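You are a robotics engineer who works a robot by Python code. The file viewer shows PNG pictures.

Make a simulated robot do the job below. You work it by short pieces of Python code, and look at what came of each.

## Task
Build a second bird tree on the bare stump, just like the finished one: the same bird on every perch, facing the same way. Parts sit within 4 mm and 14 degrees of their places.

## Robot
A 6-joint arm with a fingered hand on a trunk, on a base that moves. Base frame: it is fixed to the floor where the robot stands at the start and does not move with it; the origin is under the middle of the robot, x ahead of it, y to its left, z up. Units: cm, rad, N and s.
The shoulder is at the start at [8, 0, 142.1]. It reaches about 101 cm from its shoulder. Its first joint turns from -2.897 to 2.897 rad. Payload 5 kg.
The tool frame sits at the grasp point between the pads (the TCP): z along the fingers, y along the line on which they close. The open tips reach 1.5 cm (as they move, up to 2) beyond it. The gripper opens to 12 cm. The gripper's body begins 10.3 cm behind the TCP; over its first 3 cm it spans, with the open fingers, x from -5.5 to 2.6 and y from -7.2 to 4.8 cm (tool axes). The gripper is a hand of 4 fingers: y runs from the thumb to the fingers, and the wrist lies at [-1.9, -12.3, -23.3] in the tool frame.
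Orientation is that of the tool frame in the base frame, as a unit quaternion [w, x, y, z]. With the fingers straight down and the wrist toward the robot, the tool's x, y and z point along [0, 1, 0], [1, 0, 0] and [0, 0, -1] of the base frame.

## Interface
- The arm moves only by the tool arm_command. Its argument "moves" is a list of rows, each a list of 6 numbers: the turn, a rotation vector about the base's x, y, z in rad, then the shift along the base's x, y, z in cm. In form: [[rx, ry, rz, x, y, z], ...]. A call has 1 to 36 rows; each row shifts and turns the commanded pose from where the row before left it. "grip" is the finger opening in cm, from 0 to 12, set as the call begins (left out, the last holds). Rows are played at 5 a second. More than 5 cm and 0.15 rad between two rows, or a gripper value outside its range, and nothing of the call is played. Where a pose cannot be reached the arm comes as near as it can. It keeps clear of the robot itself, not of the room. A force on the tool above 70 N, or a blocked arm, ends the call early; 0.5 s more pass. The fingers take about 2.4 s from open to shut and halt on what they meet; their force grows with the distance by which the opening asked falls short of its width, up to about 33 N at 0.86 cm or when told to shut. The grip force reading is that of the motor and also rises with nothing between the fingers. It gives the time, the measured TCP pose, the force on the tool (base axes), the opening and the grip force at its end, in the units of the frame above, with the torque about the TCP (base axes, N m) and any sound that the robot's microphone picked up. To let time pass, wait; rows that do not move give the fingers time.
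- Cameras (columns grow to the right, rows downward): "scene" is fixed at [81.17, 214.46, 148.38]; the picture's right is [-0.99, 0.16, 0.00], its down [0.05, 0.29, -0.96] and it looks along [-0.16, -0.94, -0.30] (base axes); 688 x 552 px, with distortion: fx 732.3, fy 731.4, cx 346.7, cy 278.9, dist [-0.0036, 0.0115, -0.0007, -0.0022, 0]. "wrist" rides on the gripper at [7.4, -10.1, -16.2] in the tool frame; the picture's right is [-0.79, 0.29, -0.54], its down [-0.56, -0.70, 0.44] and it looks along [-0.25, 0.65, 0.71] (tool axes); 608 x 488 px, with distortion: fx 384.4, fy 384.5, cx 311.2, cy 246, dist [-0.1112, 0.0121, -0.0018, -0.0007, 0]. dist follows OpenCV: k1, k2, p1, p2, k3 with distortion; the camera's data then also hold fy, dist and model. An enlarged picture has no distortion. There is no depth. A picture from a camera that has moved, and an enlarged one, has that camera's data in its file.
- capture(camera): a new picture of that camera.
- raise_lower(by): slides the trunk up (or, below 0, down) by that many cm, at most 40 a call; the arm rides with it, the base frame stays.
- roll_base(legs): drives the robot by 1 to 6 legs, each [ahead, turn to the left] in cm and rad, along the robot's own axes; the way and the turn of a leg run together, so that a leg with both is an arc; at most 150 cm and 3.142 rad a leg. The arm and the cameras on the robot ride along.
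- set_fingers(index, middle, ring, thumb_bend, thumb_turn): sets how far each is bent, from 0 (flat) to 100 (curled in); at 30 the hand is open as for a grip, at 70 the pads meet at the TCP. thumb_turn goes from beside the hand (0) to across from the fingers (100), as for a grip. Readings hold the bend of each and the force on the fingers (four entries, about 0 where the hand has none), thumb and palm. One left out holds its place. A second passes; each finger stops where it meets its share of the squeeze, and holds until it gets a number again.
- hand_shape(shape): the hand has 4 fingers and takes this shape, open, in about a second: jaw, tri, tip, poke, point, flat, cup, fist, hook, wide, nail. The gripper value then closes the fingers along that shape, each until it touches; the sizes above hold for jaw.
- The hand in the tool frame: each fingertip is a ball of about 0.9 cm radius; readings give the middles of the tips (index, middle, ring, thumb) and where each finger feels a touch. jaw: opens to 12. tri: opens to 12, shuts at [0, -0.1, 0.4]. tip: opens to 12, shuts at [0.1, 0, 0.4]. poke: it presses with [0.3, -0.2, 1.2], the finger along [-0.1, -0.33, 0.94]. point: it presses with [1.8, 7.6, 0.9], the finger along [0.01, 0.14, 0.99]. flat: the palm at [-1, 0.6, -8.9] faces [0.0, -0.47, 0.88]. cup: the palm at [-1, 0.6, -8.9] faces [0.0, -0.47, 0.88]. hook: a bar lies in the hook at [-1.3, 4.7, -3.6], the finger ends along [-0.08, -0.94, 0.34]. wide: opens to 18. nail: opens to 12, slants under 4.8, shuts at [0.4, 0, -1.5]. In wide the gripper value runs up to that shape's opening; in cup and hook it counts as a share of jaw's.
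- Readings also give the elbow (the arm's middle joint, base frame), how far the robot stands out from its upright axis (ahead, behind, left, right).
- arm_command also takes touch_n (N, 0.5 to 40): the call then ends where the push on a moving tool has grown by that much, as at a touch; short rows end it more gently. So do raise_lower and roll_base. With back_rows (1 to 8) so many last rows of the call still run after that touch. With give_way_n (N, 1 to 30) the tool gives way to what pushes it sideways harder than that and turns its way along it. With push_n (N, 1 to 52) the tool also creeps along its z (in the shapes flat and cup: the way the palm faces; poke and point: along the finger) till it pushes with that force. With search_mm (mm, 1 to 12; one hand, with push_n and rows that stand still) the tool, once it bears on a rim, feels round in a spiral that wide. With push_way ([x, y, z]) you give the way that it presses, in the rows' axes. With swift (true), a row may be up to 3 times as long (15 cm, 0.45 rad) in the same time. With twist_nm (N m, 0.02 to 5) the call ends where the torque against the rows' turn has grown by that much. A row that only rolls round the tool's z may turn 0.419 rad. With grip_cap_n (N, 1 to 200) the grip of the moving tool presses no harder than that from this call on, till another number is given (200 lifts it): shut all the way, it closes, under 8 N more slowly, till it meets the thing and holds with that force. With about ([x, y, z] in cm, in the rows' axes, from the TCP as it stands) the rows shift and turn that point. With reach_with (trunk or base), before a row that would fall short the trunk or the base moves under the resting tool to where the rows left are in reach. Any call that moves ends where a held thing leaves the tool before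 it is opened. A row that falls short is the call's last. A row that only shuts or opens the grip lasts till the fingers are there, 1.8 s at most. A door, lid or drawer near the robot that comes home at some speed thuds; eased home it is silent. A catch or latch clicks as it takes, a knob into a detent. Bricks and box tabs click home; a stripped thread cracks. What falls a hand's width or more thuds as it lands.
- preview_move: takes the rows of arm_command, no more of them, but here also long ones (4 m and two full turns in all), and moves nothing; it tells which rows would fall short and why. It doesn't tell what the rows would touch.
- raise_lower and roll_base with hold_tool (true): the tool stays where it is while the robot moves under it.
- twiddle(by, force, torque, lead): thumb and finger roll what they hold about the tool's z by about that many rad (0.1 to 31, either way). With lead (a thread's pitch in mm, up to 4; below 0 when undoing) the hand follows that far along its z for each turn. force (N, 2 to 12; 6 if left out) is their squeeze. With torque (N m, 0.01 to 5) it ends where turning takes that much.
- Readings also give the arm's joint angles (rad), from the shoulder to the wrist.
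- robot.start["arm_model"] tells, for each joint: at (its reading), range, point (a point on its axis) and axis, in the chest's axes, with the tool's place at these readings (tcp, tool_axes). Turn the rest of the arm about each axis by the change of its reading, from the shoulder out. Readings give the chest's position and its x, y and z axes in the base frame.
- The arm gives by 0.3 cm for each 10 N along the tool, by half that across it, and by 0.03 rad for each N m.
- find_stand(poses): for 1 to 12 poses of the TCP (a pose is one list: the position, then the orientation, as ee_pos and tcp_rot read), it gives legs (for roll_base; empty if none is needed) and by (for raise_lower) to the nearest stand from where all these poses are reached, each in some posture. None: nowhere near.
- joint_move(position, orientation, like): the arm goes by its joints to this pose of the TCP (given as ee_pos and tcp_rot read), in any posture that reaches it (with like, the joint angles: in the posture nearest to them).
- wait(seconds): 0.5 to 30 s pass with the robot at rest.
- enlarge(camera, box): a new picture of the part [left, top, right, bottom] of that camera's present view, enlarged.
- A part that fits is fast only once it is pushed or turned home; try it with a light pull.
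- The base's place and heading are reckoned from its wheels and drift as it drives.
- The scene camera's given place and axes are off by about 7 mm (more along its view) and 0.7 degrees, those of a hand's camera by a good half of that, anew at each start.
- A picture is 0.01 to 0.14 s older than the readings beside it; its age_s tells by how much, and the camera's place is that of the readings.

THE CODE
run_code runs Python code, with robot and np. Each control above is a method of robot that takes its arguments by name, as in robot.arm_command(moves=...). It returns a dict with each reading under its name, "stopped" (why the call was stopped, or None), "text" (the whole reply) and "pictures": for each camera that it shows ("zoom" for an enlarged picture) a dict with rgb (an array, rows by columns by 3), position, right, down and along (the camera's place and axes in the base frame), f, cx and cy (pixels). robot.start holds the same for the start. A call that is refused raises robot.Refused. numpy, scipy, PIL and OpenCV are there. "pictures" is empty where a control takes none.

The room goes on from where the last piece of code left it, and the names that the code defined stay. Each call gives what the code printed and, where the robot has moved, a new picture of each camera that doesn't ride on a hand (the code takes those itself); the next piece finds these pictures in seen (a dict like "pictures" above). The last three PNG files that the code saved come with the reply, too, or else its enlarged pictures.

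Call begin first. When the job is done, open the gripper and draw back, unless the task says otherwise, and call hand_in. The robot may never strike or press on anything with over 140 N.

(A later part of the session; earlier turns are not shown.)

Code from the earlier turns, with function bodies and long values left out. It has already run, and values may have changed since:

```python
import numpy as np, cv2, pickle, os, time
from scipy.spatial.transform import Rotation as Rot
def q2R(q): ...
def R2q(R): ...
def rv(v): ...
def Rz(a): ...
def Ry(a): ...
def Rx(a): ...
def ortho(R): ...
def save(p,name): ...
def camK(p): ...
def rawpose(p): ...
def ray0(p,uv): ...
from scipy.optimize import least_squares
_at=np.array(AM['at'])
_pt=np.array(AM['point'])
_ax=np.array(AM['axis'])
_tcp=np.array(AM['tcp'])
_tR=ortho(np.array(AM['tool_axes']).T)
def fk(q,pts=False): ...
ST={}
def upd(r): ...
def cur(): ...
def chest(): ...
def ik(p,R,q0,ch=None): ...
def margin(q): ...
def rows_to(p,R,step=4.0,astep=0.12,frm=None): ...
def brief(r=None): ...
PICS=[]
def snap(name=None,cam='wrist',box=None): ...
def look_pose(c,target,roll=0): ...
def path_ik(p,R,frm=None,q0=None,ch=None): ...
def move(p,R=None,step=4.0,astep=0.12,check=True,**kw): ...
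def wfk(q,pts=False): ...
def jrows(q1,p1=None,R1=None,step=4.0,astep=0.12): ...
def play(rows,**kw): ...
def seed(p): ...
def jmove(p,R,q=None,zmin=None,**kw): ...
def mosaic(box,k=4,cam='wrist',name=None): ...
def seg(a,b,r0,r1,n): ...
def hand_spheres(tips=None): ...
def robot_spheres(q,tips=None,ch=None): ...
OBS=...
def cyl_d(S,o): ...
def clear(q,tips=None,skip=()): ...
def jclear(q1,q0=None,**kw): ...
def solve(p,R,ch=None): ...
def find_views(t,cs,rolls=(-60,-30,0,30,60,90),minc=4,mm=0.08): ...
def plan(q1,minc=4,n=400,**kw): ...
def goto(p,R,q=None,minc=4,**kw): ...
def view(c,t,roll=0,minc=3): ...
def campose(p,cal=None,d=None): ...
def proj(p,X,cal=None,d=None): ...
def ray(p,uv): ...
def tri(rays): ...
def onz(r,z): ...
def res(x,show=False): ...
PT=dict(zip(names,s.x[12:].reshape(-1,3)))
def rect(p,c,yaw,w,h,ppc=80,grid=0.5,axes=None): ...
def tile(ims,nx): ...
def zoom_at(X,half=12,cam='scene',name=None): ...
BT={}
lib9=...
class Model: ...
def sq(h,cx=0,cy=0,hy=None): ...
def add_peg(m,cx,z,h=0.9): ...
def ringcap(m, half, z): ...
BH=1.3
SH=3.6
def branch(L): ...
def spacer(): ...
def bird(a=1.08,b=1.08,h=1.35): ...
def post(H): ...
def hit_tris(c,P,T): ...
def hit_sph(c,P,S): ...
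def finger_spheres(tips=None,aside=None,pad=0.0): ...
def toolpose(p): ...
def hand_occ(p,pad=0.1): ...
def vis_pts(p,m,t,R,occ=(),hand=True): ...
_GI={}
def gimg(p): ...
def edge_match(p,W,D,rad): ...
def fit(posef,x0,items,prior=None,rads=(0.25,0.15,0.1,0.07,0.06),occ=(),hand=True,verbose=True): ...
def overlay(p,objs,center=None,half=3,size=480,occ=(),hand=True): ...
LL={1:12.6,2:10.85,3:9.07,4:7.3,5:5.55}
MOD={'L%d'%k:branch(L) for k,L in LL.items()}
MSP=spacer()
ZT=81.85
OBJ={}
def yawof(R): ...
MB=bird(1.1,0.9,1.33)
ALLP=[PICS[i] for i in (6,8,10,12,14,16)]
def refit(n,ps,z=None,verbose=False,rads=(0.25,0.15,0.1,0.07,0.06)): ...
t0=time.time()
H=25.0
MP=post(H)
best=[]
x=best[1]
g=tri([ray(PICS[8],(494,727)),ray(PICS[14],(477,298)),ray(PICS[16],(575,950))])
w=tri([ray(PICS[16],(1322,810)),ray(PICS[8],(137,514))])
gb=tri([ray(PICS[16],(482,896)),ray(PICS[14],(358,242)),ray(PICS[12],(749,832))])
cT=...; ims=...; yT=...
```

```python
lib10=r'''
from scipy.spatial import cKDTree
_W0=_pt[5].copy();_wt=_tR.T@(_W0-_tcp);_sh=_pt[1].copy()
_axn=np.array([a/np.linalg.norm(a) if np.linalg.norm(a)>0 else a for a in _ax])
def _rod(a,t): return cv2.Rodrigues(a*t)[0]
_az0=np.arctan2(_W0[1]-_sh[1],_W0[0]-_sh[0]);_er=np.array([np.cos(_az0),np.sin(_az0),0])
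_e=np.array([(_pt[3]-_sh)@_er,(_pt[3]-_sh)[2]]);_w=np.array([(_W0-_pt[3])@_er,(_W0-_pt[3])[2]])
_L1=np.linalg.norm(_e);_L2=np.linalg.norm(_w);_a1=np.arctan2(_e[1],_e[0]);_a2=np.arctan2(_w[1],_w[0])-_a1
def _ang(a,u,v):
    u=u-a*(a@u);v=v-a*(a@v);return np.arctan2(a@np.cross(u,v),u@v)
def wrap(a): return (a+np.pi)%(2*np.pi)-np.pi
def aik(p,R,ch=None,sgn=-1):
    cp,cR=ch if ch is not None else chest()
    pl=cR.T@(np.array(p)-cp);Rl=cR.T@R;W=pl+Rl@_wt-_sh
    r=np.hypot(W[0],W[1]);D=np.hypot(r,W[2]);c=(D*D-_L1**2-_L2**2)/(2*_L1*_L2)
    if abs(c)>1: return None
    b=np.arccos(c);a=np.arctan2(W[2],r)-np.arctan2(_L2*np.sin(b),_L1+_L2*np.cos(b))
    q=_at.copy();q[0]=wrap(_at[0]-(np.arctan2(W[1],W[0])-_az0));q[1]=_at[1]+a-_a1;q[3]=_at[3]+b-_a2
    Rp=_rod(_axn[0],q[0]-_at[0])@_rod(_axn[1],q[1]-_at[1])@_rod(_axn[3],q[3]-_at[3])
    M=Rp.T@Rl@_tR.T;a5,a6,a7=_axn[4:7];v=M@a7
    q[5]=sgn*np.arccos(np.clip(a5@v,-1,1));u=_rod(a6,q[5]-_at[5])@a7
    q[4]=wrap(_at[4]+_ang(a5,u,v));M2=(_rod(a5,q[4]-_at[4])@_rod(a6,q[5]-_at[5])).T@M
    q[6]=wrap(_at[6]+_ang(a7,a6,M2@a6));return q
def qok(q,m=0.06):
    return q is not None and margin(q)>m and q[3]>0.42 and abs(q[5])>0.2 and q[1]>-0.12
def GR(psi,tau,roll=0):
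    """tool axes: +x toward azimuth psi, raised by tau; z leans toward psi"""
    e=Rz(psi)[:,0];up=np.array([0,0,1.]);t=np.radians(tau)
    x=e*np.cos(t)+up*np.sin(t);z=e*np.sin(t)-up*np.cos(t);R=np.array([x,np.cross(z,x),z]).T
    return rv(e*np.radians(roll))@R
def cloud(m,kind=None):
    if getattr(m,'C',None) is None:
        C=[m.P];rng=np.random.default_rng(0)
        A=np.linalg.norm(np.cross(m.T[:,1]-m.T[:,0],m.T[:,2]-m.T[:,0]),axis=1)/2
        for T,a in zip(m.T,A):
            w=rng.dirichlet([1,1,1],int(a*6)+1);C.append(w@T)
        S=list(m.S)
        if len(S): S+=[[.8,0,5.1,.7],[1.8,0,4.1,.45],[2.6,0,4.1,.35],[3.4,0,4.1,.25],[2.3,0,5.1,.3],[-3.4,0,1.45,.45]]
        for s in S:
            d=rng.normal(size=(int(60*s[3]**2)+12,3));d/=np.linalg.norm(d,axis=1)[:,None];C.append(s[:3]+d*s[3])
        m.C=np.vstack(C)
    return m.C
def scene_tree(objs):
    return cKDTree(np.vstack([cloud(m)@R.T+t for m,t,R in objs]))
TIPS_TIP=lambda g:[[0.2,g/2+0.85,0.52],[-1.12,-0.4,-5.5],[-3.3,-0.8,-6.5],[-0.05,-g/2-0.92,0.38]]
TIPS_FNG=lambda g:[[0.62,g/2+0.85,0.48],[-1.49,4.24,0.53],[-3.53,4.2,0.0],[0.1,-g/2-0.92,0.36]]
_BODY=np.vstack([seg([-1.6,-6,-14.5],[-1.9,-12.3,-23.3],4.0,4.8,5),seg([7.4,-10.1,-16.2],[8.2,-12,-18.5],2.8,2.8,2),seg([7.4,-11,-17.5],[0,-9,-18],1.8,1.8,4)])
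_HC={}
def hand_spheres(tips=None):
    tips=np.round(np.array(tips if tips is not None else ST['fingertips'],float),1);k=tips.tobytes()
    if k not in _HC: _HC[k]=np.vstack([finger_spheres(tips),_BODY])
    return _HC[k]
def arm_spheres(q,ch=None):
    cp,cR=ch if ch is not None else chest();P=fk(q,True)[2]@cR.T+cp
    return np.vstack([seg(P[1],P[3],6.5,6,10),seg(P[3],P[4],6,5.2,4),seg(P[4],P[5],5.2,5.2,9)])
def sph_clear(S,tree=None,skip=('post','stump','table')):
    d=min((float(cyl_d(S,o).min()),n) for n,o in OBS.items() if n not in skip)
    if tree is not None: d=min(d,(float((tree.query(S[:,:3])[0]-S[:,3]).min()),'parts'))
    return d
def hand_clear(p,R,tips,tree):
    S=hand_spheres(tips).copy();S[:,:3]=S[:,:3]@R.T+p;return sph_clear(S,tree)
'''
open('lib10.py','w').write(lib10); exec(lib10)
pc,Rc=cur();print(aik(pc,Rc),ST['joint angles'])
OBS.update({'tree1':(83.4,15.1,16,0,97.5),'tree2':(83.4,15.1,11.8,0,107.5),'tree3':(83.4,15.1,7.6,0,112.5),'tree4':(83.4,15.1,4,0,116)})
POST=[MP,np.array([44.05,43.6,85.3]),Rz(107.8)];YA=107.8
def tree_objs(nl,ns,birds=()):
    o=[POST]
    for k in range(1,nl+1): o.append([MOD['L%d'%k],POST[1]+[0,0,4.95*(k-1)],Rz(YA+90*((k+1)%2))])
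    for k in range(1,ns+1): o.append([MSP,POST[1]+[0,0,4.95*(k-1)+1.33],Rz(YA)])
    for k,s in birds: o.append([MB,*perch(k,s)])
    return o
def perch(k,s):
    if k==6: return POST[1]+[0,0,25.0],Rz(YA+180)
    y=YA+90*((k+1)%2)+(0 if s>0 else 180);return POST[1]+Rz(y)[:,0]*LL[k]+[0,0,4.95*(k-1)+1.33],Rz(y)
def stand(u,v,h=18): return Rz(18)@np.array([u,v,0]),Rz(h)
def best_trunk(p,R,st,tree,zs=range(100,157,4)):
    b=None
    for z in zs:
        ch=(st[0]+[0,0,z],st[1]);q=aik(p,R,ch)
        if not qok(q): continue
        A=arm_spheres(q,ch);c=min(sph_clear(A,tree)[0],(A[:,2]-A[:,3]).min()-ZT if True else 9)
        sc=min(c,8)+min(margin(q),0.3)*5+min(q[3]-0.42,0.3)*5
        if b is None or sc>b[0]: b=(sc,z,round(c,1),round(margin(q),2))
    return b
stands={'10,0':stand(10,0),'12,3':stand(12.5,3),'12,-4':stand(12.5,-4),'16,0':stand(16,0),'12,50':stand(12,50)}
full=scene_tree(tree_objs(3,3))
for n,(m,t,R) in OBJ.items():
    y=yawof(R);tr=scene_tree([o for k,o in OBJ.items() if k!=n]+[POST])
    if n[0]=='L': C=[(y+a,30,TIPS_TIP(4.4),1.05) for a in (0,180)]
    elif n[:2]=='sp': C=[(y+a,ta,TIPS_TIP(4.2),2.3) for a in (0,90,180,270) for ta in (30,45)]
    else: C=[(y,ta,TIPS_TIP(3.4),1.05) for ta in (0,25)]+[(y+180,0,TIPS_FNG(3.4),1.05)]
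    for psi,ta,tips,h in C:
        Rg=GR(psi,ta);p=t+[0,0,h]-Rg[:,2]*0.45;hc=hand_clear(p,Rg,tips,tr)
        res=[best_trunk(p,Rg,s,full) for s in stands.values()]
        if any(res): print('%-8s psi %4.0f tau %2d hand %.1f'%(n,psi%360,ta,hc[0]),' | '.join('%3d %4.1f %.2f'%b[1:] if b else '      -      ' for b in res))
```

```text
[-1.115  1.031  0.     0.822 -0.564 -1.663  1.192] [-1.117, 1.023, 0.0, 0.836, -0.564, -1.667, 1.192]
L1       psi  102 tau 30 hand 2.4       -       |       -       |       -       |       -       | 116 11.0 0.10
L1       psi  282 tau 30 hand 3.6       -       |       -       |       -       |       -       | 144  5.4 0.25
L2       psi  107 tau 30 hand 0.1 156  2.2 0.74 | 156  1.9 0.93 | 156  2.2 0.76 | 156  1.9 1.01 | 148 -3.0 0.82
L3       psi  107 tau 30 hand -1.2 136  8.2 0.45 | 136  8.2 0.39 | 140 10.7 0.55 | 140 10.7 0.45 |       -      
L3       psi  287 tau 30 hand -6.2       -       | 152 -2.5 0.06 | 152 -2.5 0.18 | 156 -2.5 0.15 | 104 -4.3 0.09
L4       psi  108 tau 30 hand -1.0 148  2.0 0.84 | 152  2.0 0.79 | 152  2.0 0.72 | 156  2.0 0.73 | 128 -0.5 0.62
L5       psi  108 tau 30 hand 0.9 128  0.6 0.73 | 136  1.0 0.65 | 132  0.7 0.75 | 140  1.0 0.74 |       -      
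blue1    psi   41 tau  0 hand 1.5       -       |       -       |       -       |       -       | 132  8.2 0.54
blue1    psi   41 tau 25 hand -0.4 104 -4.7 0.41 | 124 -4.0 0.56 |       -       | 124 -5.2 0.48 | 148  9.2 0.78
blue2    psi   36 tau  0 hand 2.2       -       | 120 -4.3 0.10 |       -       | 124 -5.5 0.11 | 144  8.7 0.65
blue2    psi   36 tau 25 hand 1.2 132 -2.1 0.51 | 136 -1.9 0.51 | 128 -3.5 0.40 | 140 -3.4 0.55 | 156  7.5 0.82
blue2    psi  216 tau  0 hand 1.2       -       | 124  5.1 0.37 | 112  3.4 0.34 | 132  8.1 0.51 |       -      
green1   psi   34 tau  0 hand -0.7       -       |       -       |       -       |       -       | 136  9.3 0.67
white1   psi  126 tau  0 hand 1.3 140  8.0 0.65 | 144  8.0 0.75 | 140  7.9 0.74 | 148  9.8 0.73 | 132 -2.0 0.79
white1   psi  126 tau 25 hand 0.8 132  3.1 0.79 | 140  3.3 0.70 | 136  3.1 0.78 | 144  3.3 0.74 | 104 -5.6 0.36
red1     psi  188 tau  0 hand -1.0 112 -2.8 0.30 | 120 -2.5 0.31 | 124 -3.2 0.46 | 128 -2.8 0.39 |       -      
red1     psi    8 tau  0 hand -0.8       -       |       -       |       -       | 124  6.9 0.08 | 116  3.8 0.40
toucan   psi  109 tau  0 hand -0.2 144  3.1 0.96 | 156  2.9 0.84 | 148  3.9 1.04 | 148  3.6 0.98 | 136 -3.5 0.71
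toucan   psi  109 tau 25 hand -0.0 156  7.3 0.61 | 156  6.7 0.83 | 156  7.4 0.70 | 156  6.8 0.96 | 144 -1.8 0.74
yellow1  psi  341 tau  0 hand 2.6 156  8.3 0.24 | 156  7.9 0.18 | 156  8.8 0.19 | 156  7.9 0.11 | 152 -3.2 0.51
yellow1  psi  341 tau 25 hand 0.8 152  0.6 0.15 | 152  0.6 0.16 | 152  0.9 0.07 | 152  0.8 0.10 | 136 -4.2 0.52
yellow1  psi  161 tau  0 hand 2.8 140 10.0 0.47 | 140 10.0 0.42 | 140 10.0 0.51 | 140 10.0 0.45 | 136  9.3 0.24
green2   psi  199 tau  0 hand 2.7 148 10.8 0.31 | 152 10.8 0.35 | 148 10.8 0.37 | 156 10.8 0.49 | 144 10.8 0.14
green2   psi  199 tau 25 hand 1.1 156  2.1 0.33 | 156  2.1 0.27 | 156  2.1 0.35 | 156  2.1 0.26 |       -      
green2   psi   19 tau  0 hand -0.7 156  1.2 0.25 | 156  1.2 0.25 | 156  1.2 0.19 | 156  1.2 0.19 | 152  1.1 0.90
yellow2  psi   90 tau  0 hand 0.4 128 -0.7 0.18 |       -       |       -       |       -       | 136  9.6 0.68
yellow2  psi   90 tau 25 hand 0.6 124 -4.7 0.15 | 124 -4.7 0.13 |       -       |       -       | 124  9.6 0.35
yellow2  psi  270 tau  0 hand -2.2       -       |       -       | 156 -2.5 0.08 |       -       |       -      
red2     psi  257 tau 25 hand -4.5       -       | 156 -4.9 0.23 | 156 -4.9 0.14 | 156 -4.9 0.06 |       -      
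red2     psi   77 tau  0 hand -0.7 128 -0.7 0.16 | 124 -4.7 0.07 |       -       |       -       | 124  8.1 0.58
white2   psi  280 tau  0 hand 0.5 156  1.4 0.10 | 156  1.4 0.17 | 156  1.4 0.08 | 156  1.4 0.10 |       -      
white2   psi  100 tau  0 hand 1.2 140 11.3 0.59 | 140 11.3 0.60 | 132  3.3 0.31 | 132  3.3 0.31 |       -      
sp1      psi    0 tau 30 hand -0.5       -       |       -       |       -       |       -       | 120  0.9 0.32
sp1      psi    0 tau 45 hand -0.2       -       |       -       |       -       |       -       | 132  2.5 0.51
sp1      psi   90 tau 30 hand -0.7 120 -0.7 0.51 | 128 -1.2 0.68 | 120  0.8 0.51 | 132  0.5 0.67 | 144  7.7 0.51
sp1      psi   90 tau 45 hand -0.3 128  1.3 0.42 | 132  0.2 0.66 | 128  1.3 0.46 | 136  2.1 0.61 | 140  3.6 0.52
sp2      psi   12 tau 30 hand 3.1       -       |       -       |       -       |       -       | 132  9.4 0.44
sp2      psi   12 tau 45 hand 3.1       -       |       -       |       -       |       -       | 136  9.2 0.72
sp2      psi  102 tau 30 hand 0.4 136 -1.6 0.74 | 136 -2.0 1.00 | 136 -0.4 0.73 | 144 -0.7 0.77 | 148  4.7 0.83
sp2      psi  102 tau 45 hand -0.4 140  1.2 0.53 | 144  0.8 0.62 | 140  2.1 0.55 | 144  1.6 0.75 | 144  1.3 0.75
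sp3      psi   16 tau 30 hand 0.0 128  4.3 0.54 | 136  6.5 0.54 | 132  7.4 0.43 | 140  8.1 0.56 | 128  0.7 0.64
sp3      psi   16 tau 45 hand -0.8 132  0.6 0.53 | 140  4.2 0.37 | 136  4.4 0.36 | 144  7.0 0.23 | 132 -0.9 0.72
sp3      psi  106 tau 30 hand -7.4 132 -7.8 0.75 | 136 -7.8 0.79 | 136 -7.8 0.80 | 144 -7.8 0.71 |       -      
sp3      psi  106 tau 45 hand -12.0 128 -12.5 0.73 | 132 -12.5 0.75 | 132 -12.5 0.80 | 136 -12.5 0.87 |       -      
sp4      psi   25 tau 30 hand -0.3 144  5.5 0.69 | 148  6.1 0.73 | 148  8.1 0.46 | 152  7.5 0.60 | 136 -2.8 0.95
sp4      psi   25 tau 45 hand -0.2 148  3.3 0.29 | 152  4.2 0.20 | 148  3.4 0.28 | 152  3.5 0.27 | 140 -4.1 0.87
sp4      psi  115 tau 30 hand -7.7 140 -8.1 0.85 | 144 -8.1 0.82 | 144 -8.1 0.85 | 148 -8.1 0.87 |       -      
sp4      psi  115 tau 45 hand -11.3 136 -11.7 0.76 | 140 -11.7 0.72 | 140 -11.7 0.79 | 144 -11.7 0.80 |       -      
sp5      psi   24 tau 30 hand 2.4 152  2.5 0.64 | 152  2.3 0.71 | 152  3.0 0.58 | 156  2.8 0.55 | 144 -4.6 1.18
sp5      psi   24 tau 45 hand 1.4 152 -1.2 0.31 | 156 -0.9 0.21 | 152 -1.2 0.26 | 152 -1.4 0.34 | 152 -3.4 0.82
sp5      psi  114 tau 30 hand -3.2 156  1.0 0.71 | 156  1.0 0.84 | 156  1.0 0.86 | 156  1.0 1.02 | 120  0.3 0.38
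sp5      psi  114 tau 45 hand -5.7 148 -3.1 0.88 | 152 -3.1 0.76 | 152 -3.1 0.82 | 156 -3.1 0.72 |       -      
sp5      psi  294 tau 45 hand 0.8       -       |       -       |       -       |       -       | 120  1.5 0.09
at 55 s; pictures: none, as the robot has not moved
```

```python
def uv_(X): return (Rz(-18)@np.atleast_2d(X).T).T
def draw_map(extra=(),name='a.png',ppc=14):
    im=np.full((int(70*ppc),int(95*ppc),3),235,np.uint8)
    def px(X):
        U=uv_(X);return np.c_[(60-U[:,1])*ppc,(106-U[:,0])*ppc].astype(int)
    for v in range(-30,61,10): cv2.line(im,(int((60-v)*ppc),0),(int((60-v)*ppc),im.shape[0]),(200,200,200));cv2.putText(im,str(v),(int((60-v)*ppc),12),0,.45,(0,0,0))
    for u in range(40,105,10): cv2.line(im,(0,int((106-u)*ppc)),(im.shape[1],int((106-u)*ppc)),(200,200,200));cv2.putText(im,str(u),(0,int((106-u)*ppc)),0,.45,(0,0,0))
    for o in list(OBJ.values())+list(FIN)+[POST]:
        for q in px(cloud(o[0])@o[2].T+o[1]): cv2.circle(im,tuple(map(int,q)),1,(150,90,40),-1)
    cv2.circle(im,tuple(map(int,px(POST[1])[0])),int(7.5*ppc),(200,0,0),1)
    for n,o in OBJ.items(): cv2.putText(im,n,tuple(map(int,px(o[1])[0]+[12,-14])),0,.55,(0,0,200),1,cv2.LINE_AA)
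    for S in extra:
        for q,s in zip(px(S[:,:3]),S): cv2.circle(im,tuple(map(int,q)),int(s[3]*ppc),(0,150,0),1)
    save(im,name)
FIN=[];cF=np.array([83.43,15.13,85.6]);yF=124.2
for k in range(1,6):
    y=yF+90*((k+1)%2);FIN.append([MOD['L%d'%k],cF+[0,0,5.0*(k-1)],Rz(y)]);FIN.append([MSP,cF+[0,0,5.0*(k-1)+1.35],Rz(y)])
    for a in (0,180): FIN.append([MB,cF+Rz(y+a)[:,0]*LL[k]+[0,0,5.0*(k-1)+1.33],Rz(y+a)])
FIN.append([MB,cF+[0,0,25],Rz(yF+180)])
draw_map()
for nm,i,q in [('near',14,(20,1528)),('near',14,(1470,1308)),('far',10,(345,433)),('far',12,(30,120)),('far',12,(1000,577)),('seamL',6,(60,645)),('seamR',12,(1040,1500))]: print(nm,uv_(onz(ray(PICS[i],q),ZT)))
z=snap('b.png','scene',[60,280,400,552])
```

```text
near [[43.004 20.008 81.85 ]]
near [[ 42.54  -26.141  81.85 ]]
far [[100.7    48.341  81.85 ]]
far [[100.569  41.292  81.85 ]]
far [[100.353 -10.038  81.85 ]]
seamL [[50.423 48.919 81.85 ]]
seamR [[ 49.071 -28.606  81.85 ]]
at 55 s; pictures: a.png, b.png
```

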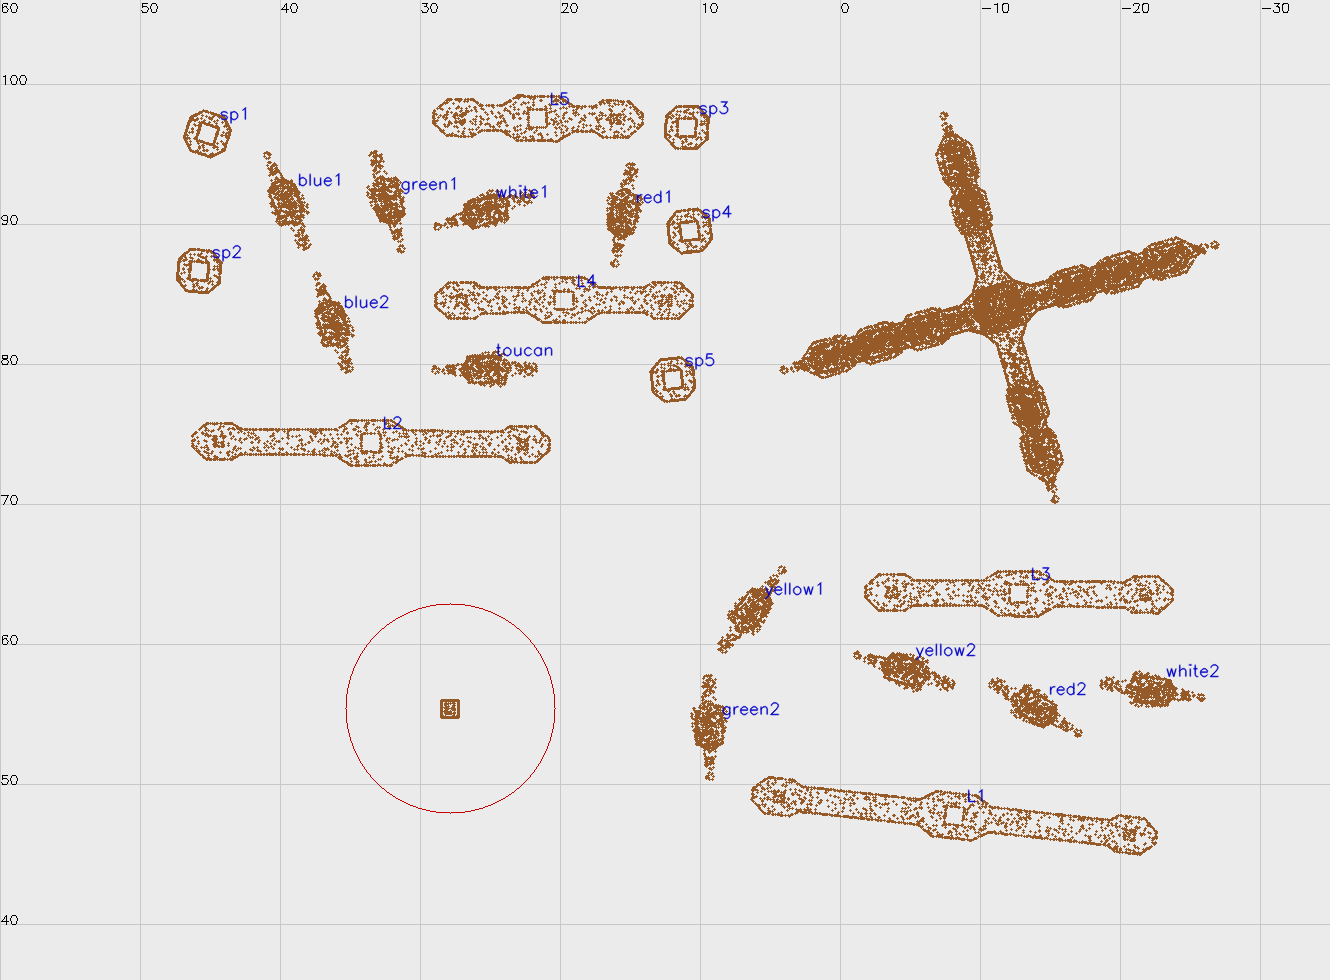

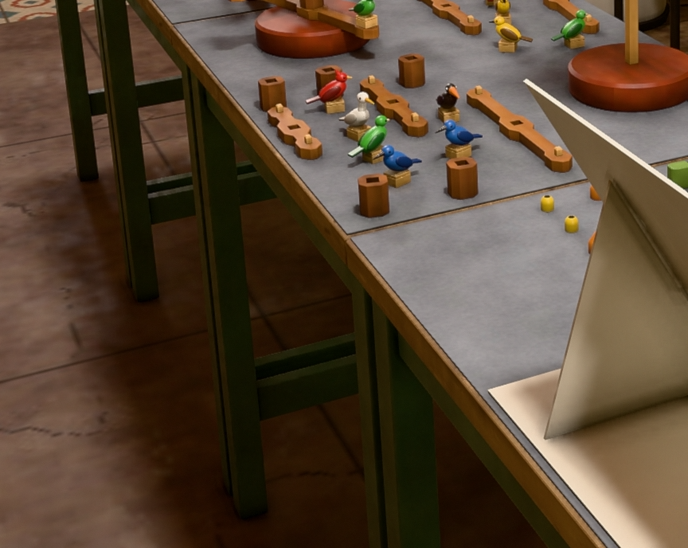

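```python
OBS={k:v for k,v in OBS.items() if not k.startswith('tree')}
stands={'now':(np.zeros(3),np.eye(3)),'6,0':stand(6,0),'12,0':stand(12,0),'12,50':stand(12,50),'12,58':stand(12,58)}
def row(name,p,Rg,tips,tr,tra):
    hc=hand_clear(p,Rg,tips,tr);res=[best_trunk(p,Rg,s,tra,range(96,157,4)) for s in stands.values()]
    if any(res): print('%-26s hand %4.1f '%(name,hc[0]),' | '.join('%3d %4.1f %.2f'%b[1:] if b else '      -      ' for b in res))
print(stands.keys())
tra=scene_tree(FIN+tree_objs(2,2))
for n in ['L1','L2','L3','L4','L5','sp5','sp4','sp3','green2','white2','red2','yellow1','yellow2','blue2','white1','red1','toucan']:
    m,t,R=OBJ[n];y=yawof(R);tr=scene_tree([o for k,o in OBJ.items() if k!=n]+[POST]+FIN)
    if n[0]=='L': C=[(y+a,ta,TIPS_TIP(4.2),1.05) for a in (0,) for ta in (0,30)]
    elif n[:2]=='sp': C=[(y+a,ta,TIPS_TIP(4.2),2.6) for a in (0,45,90) for ta in (30,)]
    else: C=[(y,ta,TIPS_TIP(3.2),1.05) for ta in (0,)]+[(y+180,0,TIPS_FNG(3.2),1.05)]
    for psi,ta,tips,h in C:
        Rg=GR(psi,ta);row('%s psi %.0f tau %d'%(n,psi%360,ta),t+[0,0,h]-Rg[:,2]*0.45,Rg,tips,tr,tra)
print('--- post')
tr=scene_tree([POST])
for psi in (17.8,62.8,107.8,152.8,197.8):
    for z in (113,100,86.3):
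        Rg=GR(psi,30);row('post psi %.0f z %.0f'%(psi,z),np.r_[POST[1][:2],z]-Rg[:,2]*.45,Rg,TIPS_TIP(4.2),tr,scene_tree([POST]+FIN))
print('--- perches')
for k,s in [(1,1),(1,-1),(2,1),(2,-1),(3,1),(3,-1),(4,1),(4,-1),(5,1),(5,-1),(6,1)]:
    t,R=perch(k,s);y=yawof(R);tr=scene_tree(tree_objs(min(k+1,5),min(k+1,5),[(j,a) for j in range(1,min(k,6)) for a in (1,-1)])[:1]+tree_objs(min(k+1,5),min(k+1,5),[(j,a) for j in range(1,min(k,6)) for a in (1,-1)])[1:])
    for psi,tips,nm in [(y,TIPS_TIP(3.2),'TIP'),(y+180,TIPS_FNG(3.2),'FNG')]:
        Rg=GR(psi,0);row('perch %d %+d %s psi %.0f'%(k,s,nm,psi%360),t+[0,0,1.05]-Rg[:,2]*.45,Rg,tips,tr,tr)
```

```text
dict_keys(['now', '6,0', '12,0', '12,50', '12,58'])
L1 psi 102 tau 0           hand  3.3  128 -0.7 0.19 |       -       |       -       | 128 10.0 0.34 | 120 11.0 0.36
L1 psi 102 tau 30          hand  2.4  156 15.4 0.98 | 124 -4.7 0.14 |       -       | 116 11.0 0.10 |       -      
L2 psi 107 tau 0           hand  0.9  108 -4.8 0.32 | 116 -4.8 0.30 | 148 -4.3 0.97 | 144  0.4 0.87 | 128  0.9 0.44
L2 psi 107 tau 30          hand  0.1  124  3.7 0.83 | 128  3.7 0.81 | 144  3.9 1.17 | 148 -3.0 0.82 | 140 -3.8 0.61
L3 psi 107 tau 0           hand  1.5  136  9.2 0.66 | 140 11.8 0.72 | 140 11.3 0.59 | 112  8.0 0.41 |       -      
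L3 psi 107 tau 30          hand  1.3  136 10.0 0.61 | 136  9.0 0.50 | 140 11.0 0.51 |       -       |       -      
L4 psi 108 tau 0           hand -0.7  124  8.8 0.78 | 132  8.7 0.79 | 136  9.1 0.77 | 148 -4.0 0.52 | 120 -3.4 0.54
L4 psi 108 tau 30          hand -1.0  132  4.7 0.79 | 144  4.7 0.77 | 152  4.7 0.73 | 124 -0.5 0.53 | 108 -2.6 0.41
L5 psi 108 tau 0           hand  0.7        -       | 112  9.6 0.50 | 124  8.8 0.79 | 112 -1.3 0.68 |       -      
L5 psi 108 tau 30          hand  1.0        -       | 100  1.6 0.69 | 132  1.6 0.76 |       -       |       -      
sp5 psi 24 tau 30          hand  3.0  124  2.3 0.36 | 128  2.3 0.33 | 144  2.6 0.56 | 144 -4.6 1.17 | 136 -3.8 1.05
sp5 psi 69 tau 30          hand  0.5  132  9.1 0.88 | 136  9.8 0.91 | 136  8.2 0.76 | 148  3.4 0.69 | 132  1.8 0.87
sp5 psi 114 tau 30         hand -1.8  144  7.3 0.70 | 152  7.3 0.72 | 156  7.3 0.85 | 120  4.7 0.37 |       -      
sp4 psi 25 tau 30          hand -0.3  120  6.7 0.58 | 128  6.6 0.54 | 136  7.1 0.57 | 140 -2.8 0.81 | 132 -0.6 0.81
sp4 psi 70 tau 30          hand  0.5  136  6.5 0.74 | 144  6.5 0.89 | 152  6.5 0.86 | 132 -0.7 0.74 | 116 -3.0 0.66
sp4 psi 115 tau 30         hand -4.1  116 -2.3 0.73 | 136 -2.3 0.71 | 144 -2.3 0.82 |       -       |       -      
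sp3 psi 16 tau 30          hand  0.2        -       | 112  7.0 0.47 | 128  7.8 0.52 | 120  0.8 0.83 | 116  3.4 0.61
sp3 psi 61 tau 30          hand  1.1  112  5.2 0.69 | 132  5.2 0.83 | 144  5.2 0.78 | 120 -4.4 0.72 |       -      
sp3 psi 106 tau 30         hand -1.8        -       | 124 -4.0 0.65 | 136 -3.7 0.78 |       -       |       -      
green2 psi 199 tau 0       hand  2.7  144 15.7 0.31 | 148 15.7 0.33 | 148 15.7 0.30 | 144 11.0 0.14 |       -      
green2 psi 19 tau 0        hand -0.7  156  1.2 0.39 | 156  1.2 0.29 | 156  1.2 0.23 | 152  1.1 0.90 | 148  0.7 0.89
white2 psi 280 tau 0       hand  0.5        -       |       -       | 156  3.7 0.13 |       -       |       -      
white2 psi 100 tau 0       hand  1.2  136  8.3 0.62 | 140 11.5 0.68 | 140 11.3 0.56 |       -       |       -      
red2 psi 257 tau 0         hand  2.1  148  2.6 0.11 | 152  2.6 0.06 |       -       |       -       |       -      
red2 psi 77 tau 0          hand -0.7  140 11.4 0.65 | 136  7.3 0.42 |       -       | 124  8.1 0.58 | 116  8.5 0.65
yellow1 psi 341 tau 0      hand  2.7  144  8.2 0.14 | 152  8.1 0.20 | 156  8.4 0.19 | 152 -3.2 0.51 | 140 -4.8 0.49
yellow1 psi 161 tau 0      hand  2.9  136 10.5 0.48 | 136  8.6 0.40 | 140 11.4 0.46 | 136 10.7 0.24 | 120  8.8 0.10
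yellow2 psi 90 tau 0       hand  0.5  140 11.6 0.69 | 136  7.3 0.44 |       -       | 136  9.6 0.68 | 128  8.0 0.63
yellow2 psi 270 tau 0      hand  0.8        -       | 152  3.2 0.06 |       -       |       -       |       -      
blue2 psi 36 tau 0         hand  2.2        -       |       -       | 112 -4.8 0.08 | 132  8.5 0.37 | 128  8.4 0.37
blue2 psi 216 tau 0        hand  1.2        -       |       -       | 116  7.5 0.31 |       -       |       -      
white1 psi 126 tau 0       hand  1.4        -       | 124  8.8 0.85 | 132  9.4 0.87 | 132 -2.0 0.79 | 120  0.3 0.62
red1 psi 188 tau 0         hand -0.9        -       |       -       | 128  0.0 0.53 |       -       |       -      
red1 psi 8 tau 0           hand -0.9        -       |       -       |       -       | 108  3.9 0.29 |       -      
toucan psi 109 tau 0       hand -0.1  116  2.9 0.52 | 124  3.0 0.52 | 128  3.3 0.51 | 136 -3.5 0.71 | 132 -2.3 0.65
--- post
post psi 18 z 113          hand  2.4        -       |       -       |       -       |       -       | 152 22.6 0.15
post psi 18 z 100          hand  1.5  156 14.5 0.15 |       -       |       -       |       -       | 140 11.3 0.16
post psi 18 z 86           hand  1.5  148 12.3 0.28 | 152 12.1 0.26 | 152 11.8 0.16 |       -       | 128 -0.7 0.20
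post psi 63 z 113          hand  2.3  156 22.8 0.38 | 156 22.6 0.31 | 156 22.4 0.22 | 156 22.3 0.23 | 156 22.0 0.40
post psi 63 z 100          hand  1.2  140 13.4 0.31 | 144 14.7 0.33 | 148 14.7 0.34 | 140 11.3 0.17 | 140 11.9 0.32
post psi 63 z 86           hand  1.2  136  8.3 0.53 | 140 11.3 0.56 | 156 12.5 0.80 | 128 -0.7 0.21 | 140 11.3 0.63
post psi 108 z 113         hand  2.4  148 21.7 0.39 | 156 22.8 0.33 | 152 22.6 0.12 |       -       |       -      
post psi 108 z 100         hand  1.5  136  9.5 0.41 | 144 14.6 0.34 | 140 11.3 0.14 | 156 13.5 0.28 | 156 13.2 0.26
post psi 108 z 86          hand  1.5  140 11.7 0.74 | 156 12.3 1.04 | 124 -4.7 0.10 | 144 11.7 0.31 | 148 11.2 0.37
post psi 153 z 113         hand  2.3  156 21.8 0.37 | 156 21.2 0.31 | 156 21.1 0.29 |       -       |       -      
post psi 153 z 100         hand  1.2  140 14.6 0.32 | 144 14.6 0.33 | 144 14.6 0.32 |       -       |       -      
post psi 153 z 86          hand  1.2  136 10.8 0.51 | 136  8.6 0.45 | 140 11.4 0.53 | 156  5.7 0.34 | 148  4.3 0.16
post psi 198 z 100         hand  1.5  152 12.3 0.24 | 156 12.0 0.19 | 156 11.9 0.15 |       -       |       -      
post psi 198 z 86          hand  1.5  140  9.7 0.28 | 148  9.6 0.33 | 152  9.9 0.36 |       -       |       -      
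--- perches
perch 1 +1 TIP psi 108     hand  0.6  132  9.5 0.38 | 136  9.4 0.37 | 140  9.9 0.39 |       -       | 136  7.3 0.29
perch 1 +1 FNG psi 288     hand  0.6        -       |       -       | 148 -0.7 0.14 |       -       |       -      
perch 1 -1 TIP psi 288     hand  0.6        -       |       -       |       -       | 156 -0.2 0.18 | 148 -2.7 0.08
perch 1 -1 FNG psi 108     hand  0.6  136  8.1 0.46 | 140 11.3 0.42 | 132  3.3 0.13 | 140  9.5 0.39 | 136  8.1 0.32
perch 2 +1 TIP psi 198     hand  0.6  144 10.4 0.31 | 148 10.4 0.38 | 144 10.4 0.31 |       -       |       -      
perch 2 +1 FNG psi 18      hand  0.6        -       |       -       |       -       |       -       | 140 11.3 0.24
perch 2 -1 TIP psi 18      hand  0.6        -       | 152  3.3 0.20 | 156  2.5 0.14 | 152  8.9 0.39 | 144  9.4 0.31
perch 2 -1 FNG psi 198     hand  0.6  136  9.9 0.32 | 144  9.9 0.36 | 144  9.7 0.31 | 156  2.4 0.19 | 152  2.7 0.17
perch 3 +1 TIP psi 108     hand  0.6  140 11.1 0.32 | 144 11.0 0.32 | 148 11.5 0.34 | 140 11.3 0.12 | 148 12.0 0.39
perch 3 -1 FNG psi 108     hand  0.6  144 13.8 0.39 | 144 13.8 0.34 | 144 13.8 0.22 | 148 11.2 0.35 | 148 11.3 0.35
perch 4 +1 TIP psi 198     hand  0.6  156 14.8 0.36 | 156 14.8 0.32 | 156 14.8 0.35 |       -       |       -      
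perch 4 +1 FNG psi 18      hand  0.6        -       |       -       |       -       | 148 16.1 0.07 | 156 16.1 0.40
perch 4 -1 TIP psi 18      hand  0.6  156 12.4 0.17 |       -       |       -       | 156 12.3 0.24 | 156 13.2 0.35
perch 4 -1 FNG psi 198     hand  0.6  148 12.1 0.31 | 156 13.2 0.37 | 156 12.5 0.34 |       -       |       -      
perch 5 +1 TIP psi 108     hand  0.6  152 15.3 0.35 | 156 15.7 0.37 | 156 15.1 0.30 | 156 17.4 0.28 | 156 17.6 0.32
perch 5 -1 FNG psi 108     hand  0.6  152 18.4 0.34 | 156 19.1 0.40 | 156 19.2 0.31 | 156 14.0 0.31 | 156 14.2 0.30
perch 6 +1 FNG psi 108     hand  0.7  156 19.7 0.35 | 156 18.8 0.27 | 156 18.3 0.21 | 156 16.5 0.22 | 156 16.9 0.20
at 55 s; pictures: none, as the robot has not moved
```

```python
lib11=r'''
WORLD={}
def set_world(objs): WORLD['tree']=scene_tree(objs)
HELD={'S':None}
def clear(q,tips=None,skip=(),ch=None):
    cp,cR=ch if ch is not None else chest();q=np.array(q,float);a,B=fk(q);a=cR@a+cp;B=cR@B
    H=hand_spheres(tips).copy()
    if HELD['S'] is not None: H=np.vstack([H,HELD['S']])
    H[:,:3]=H[:,:3]@B.T+a
    return sph_clear(np.vstack([H,arm_spheres(q,(cp,cR))]),WORLD['tree'],skip=('post',))
def solve(p,R,ch=None):
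    q=aik(p,R,ch)
    if not qok(q,0.04): raise RuntimeError('no ik %s'%q)
    return q,0.0
def perr(p,R):
    pc,Rc=cur();return pc-p,np.degrees(Rot.from_matrix(Rc@R.T).as_rotvec())
def settle(p,R,tol=0.04,atol=0.15,n=4,quiet=False,**kw):
    for i in range(n):
        e,w=perr(p,R)
        if np.linalg.norm(e)<tol and np.linalg.norm(w)<atol: break
        r=play(rows_to(p,R)+[[0]*6],**kw)
        if not quiet: print('  settle',e,w,'->',*perr(p,R))
        if r['stopped']: break
    return perr(p,R)
'''
open('lib11.py','w').write(lib11); exec(lib11)
set_world(list(OBJ.values())+FIN+[POST])
upd(robot.hand_shape(shape='flat'));upd(robot.wait(seconds=1.5));print(ST['fingertips'])
def find_views(t,cs,rolls=(-60,-30,0,30,60,90,120),minc=4):
    out=[]
    for c in cs:
        for ro in rolls:
            p,R=look_pose(c,t,ro);q=aik(p,R)
            if qok(q,0.1):
                cl=clear(q)
                if cl[0]>minc: out.append((c,ro,round(margin(q),2),round(cl[0],1)))
    return out
print(find_views((46,43,98),[(25,30,128),(40,20,128),(55,25,130),(30,55,130),(45,60,130),(20,35,120)]))
```

```text
[[1.47, 11.64, -3.0], [-1.45, 12.78, -2.36], [-4.21, 11.62, -2.9], [4.99, 6.67, -5.64]]
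[((40, 20, 128), 0, 0.2, 5.5), ((40, 20, 128), 30, 0.34, 8.4), ((40, 20, 128), 60, 0.49, 10.9), ((55, 25, 130), 60, 0.15, 12.4), ((55, 25, 130), 90, 0.19, 12.3), ((55, 25, 130), 120, 0.16, 11.2), ((20, 35, 120), -60, 0.25, 5.4)]
at 57 s; pictures: scene
```

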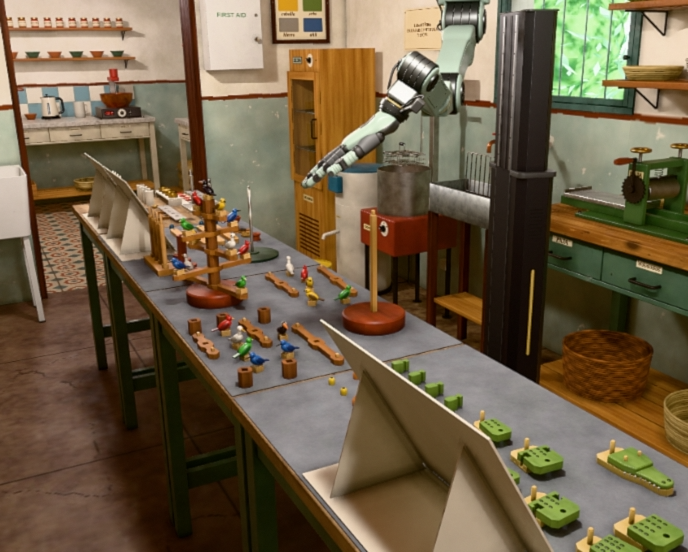

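```python
view((40,20,128),(52,42,98),30)
p,R=look_pose((40,20,128),(52,42,98),30);settle(p,R)
m=mosaic([60,40,440,488],k=3,name='a.png')
view((57,27,130),(52,46,92),100)
p,R=look_pose((57,27,130),(52,46,92),100);settle(p,R)
m=mosaic([60,40,440,488],k=3,name='b.png')
```

```text
jmove err [-0.122  0.083  0.115] [-0.254 -0.195 -0.22 ] q [-0.248, 0.024, 0.0, 2.012, 0.752, -1.56, 0.195]
  settle [-0.162  0.122  0.147] [-0.09   0.09  -0.329] -> [-0.022  0.022 -0.263] [-0.086  0.22  -0.182]
  settle [-0.022  0.022 -0.263] [-0.086  0.22  -0.182] -> [ 0.048 -0.098  0.087] [ 0.106 -0.253  0.233]
  settle [ 0.048 -0.098  0.087] [ 0.106 -0.253  0.233] -> [ 0.088 -0.018 -0.203] [ 0.106 -0.253  0.233]
  settle [ 0.088 -0.018 -0.203] [ 0.106 -0.253  0.233] -> [-0.122 -0.058  0.187] [-0.138  0.332 -0.473]
mosaic id 28 (1481, 1275, 3)
jmove err [ 0.005  0.253 -0.261] [-0.03  -0.036 -0.032] q [-0.424, 0.246, 0.0, 1.859, 0.545, -1.7, 1.799]
  settle [-0.006  0.223 -0.241] [-0.09  -0.058  0.376] -> [ 0.064 -0.077  0.219] [-0.046 -0.147 -0.275]
  settle [ 0.064 -0.077  0.219] [-0.046 -0.147 -0.275] -> [-0.126 -0.057 -0.011] [-0.041 -0.08  -0.365]
  settle [-0.126 -0.057 -0.011] [-0.041 -0.08  -0.365] -> [ 0.224 -0.017  0.029] [0.551 0.334 0.265]
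  settle [ 0.224 -0.017  0.029] [0.551 0.334 0.265] -> [-0.026  0.083  0.029] [-0.062 -0.082  0.219]
mosaic id 30 (1481, 1275, 3)
at 69 s; pictures: scene, a.png, b.png
```

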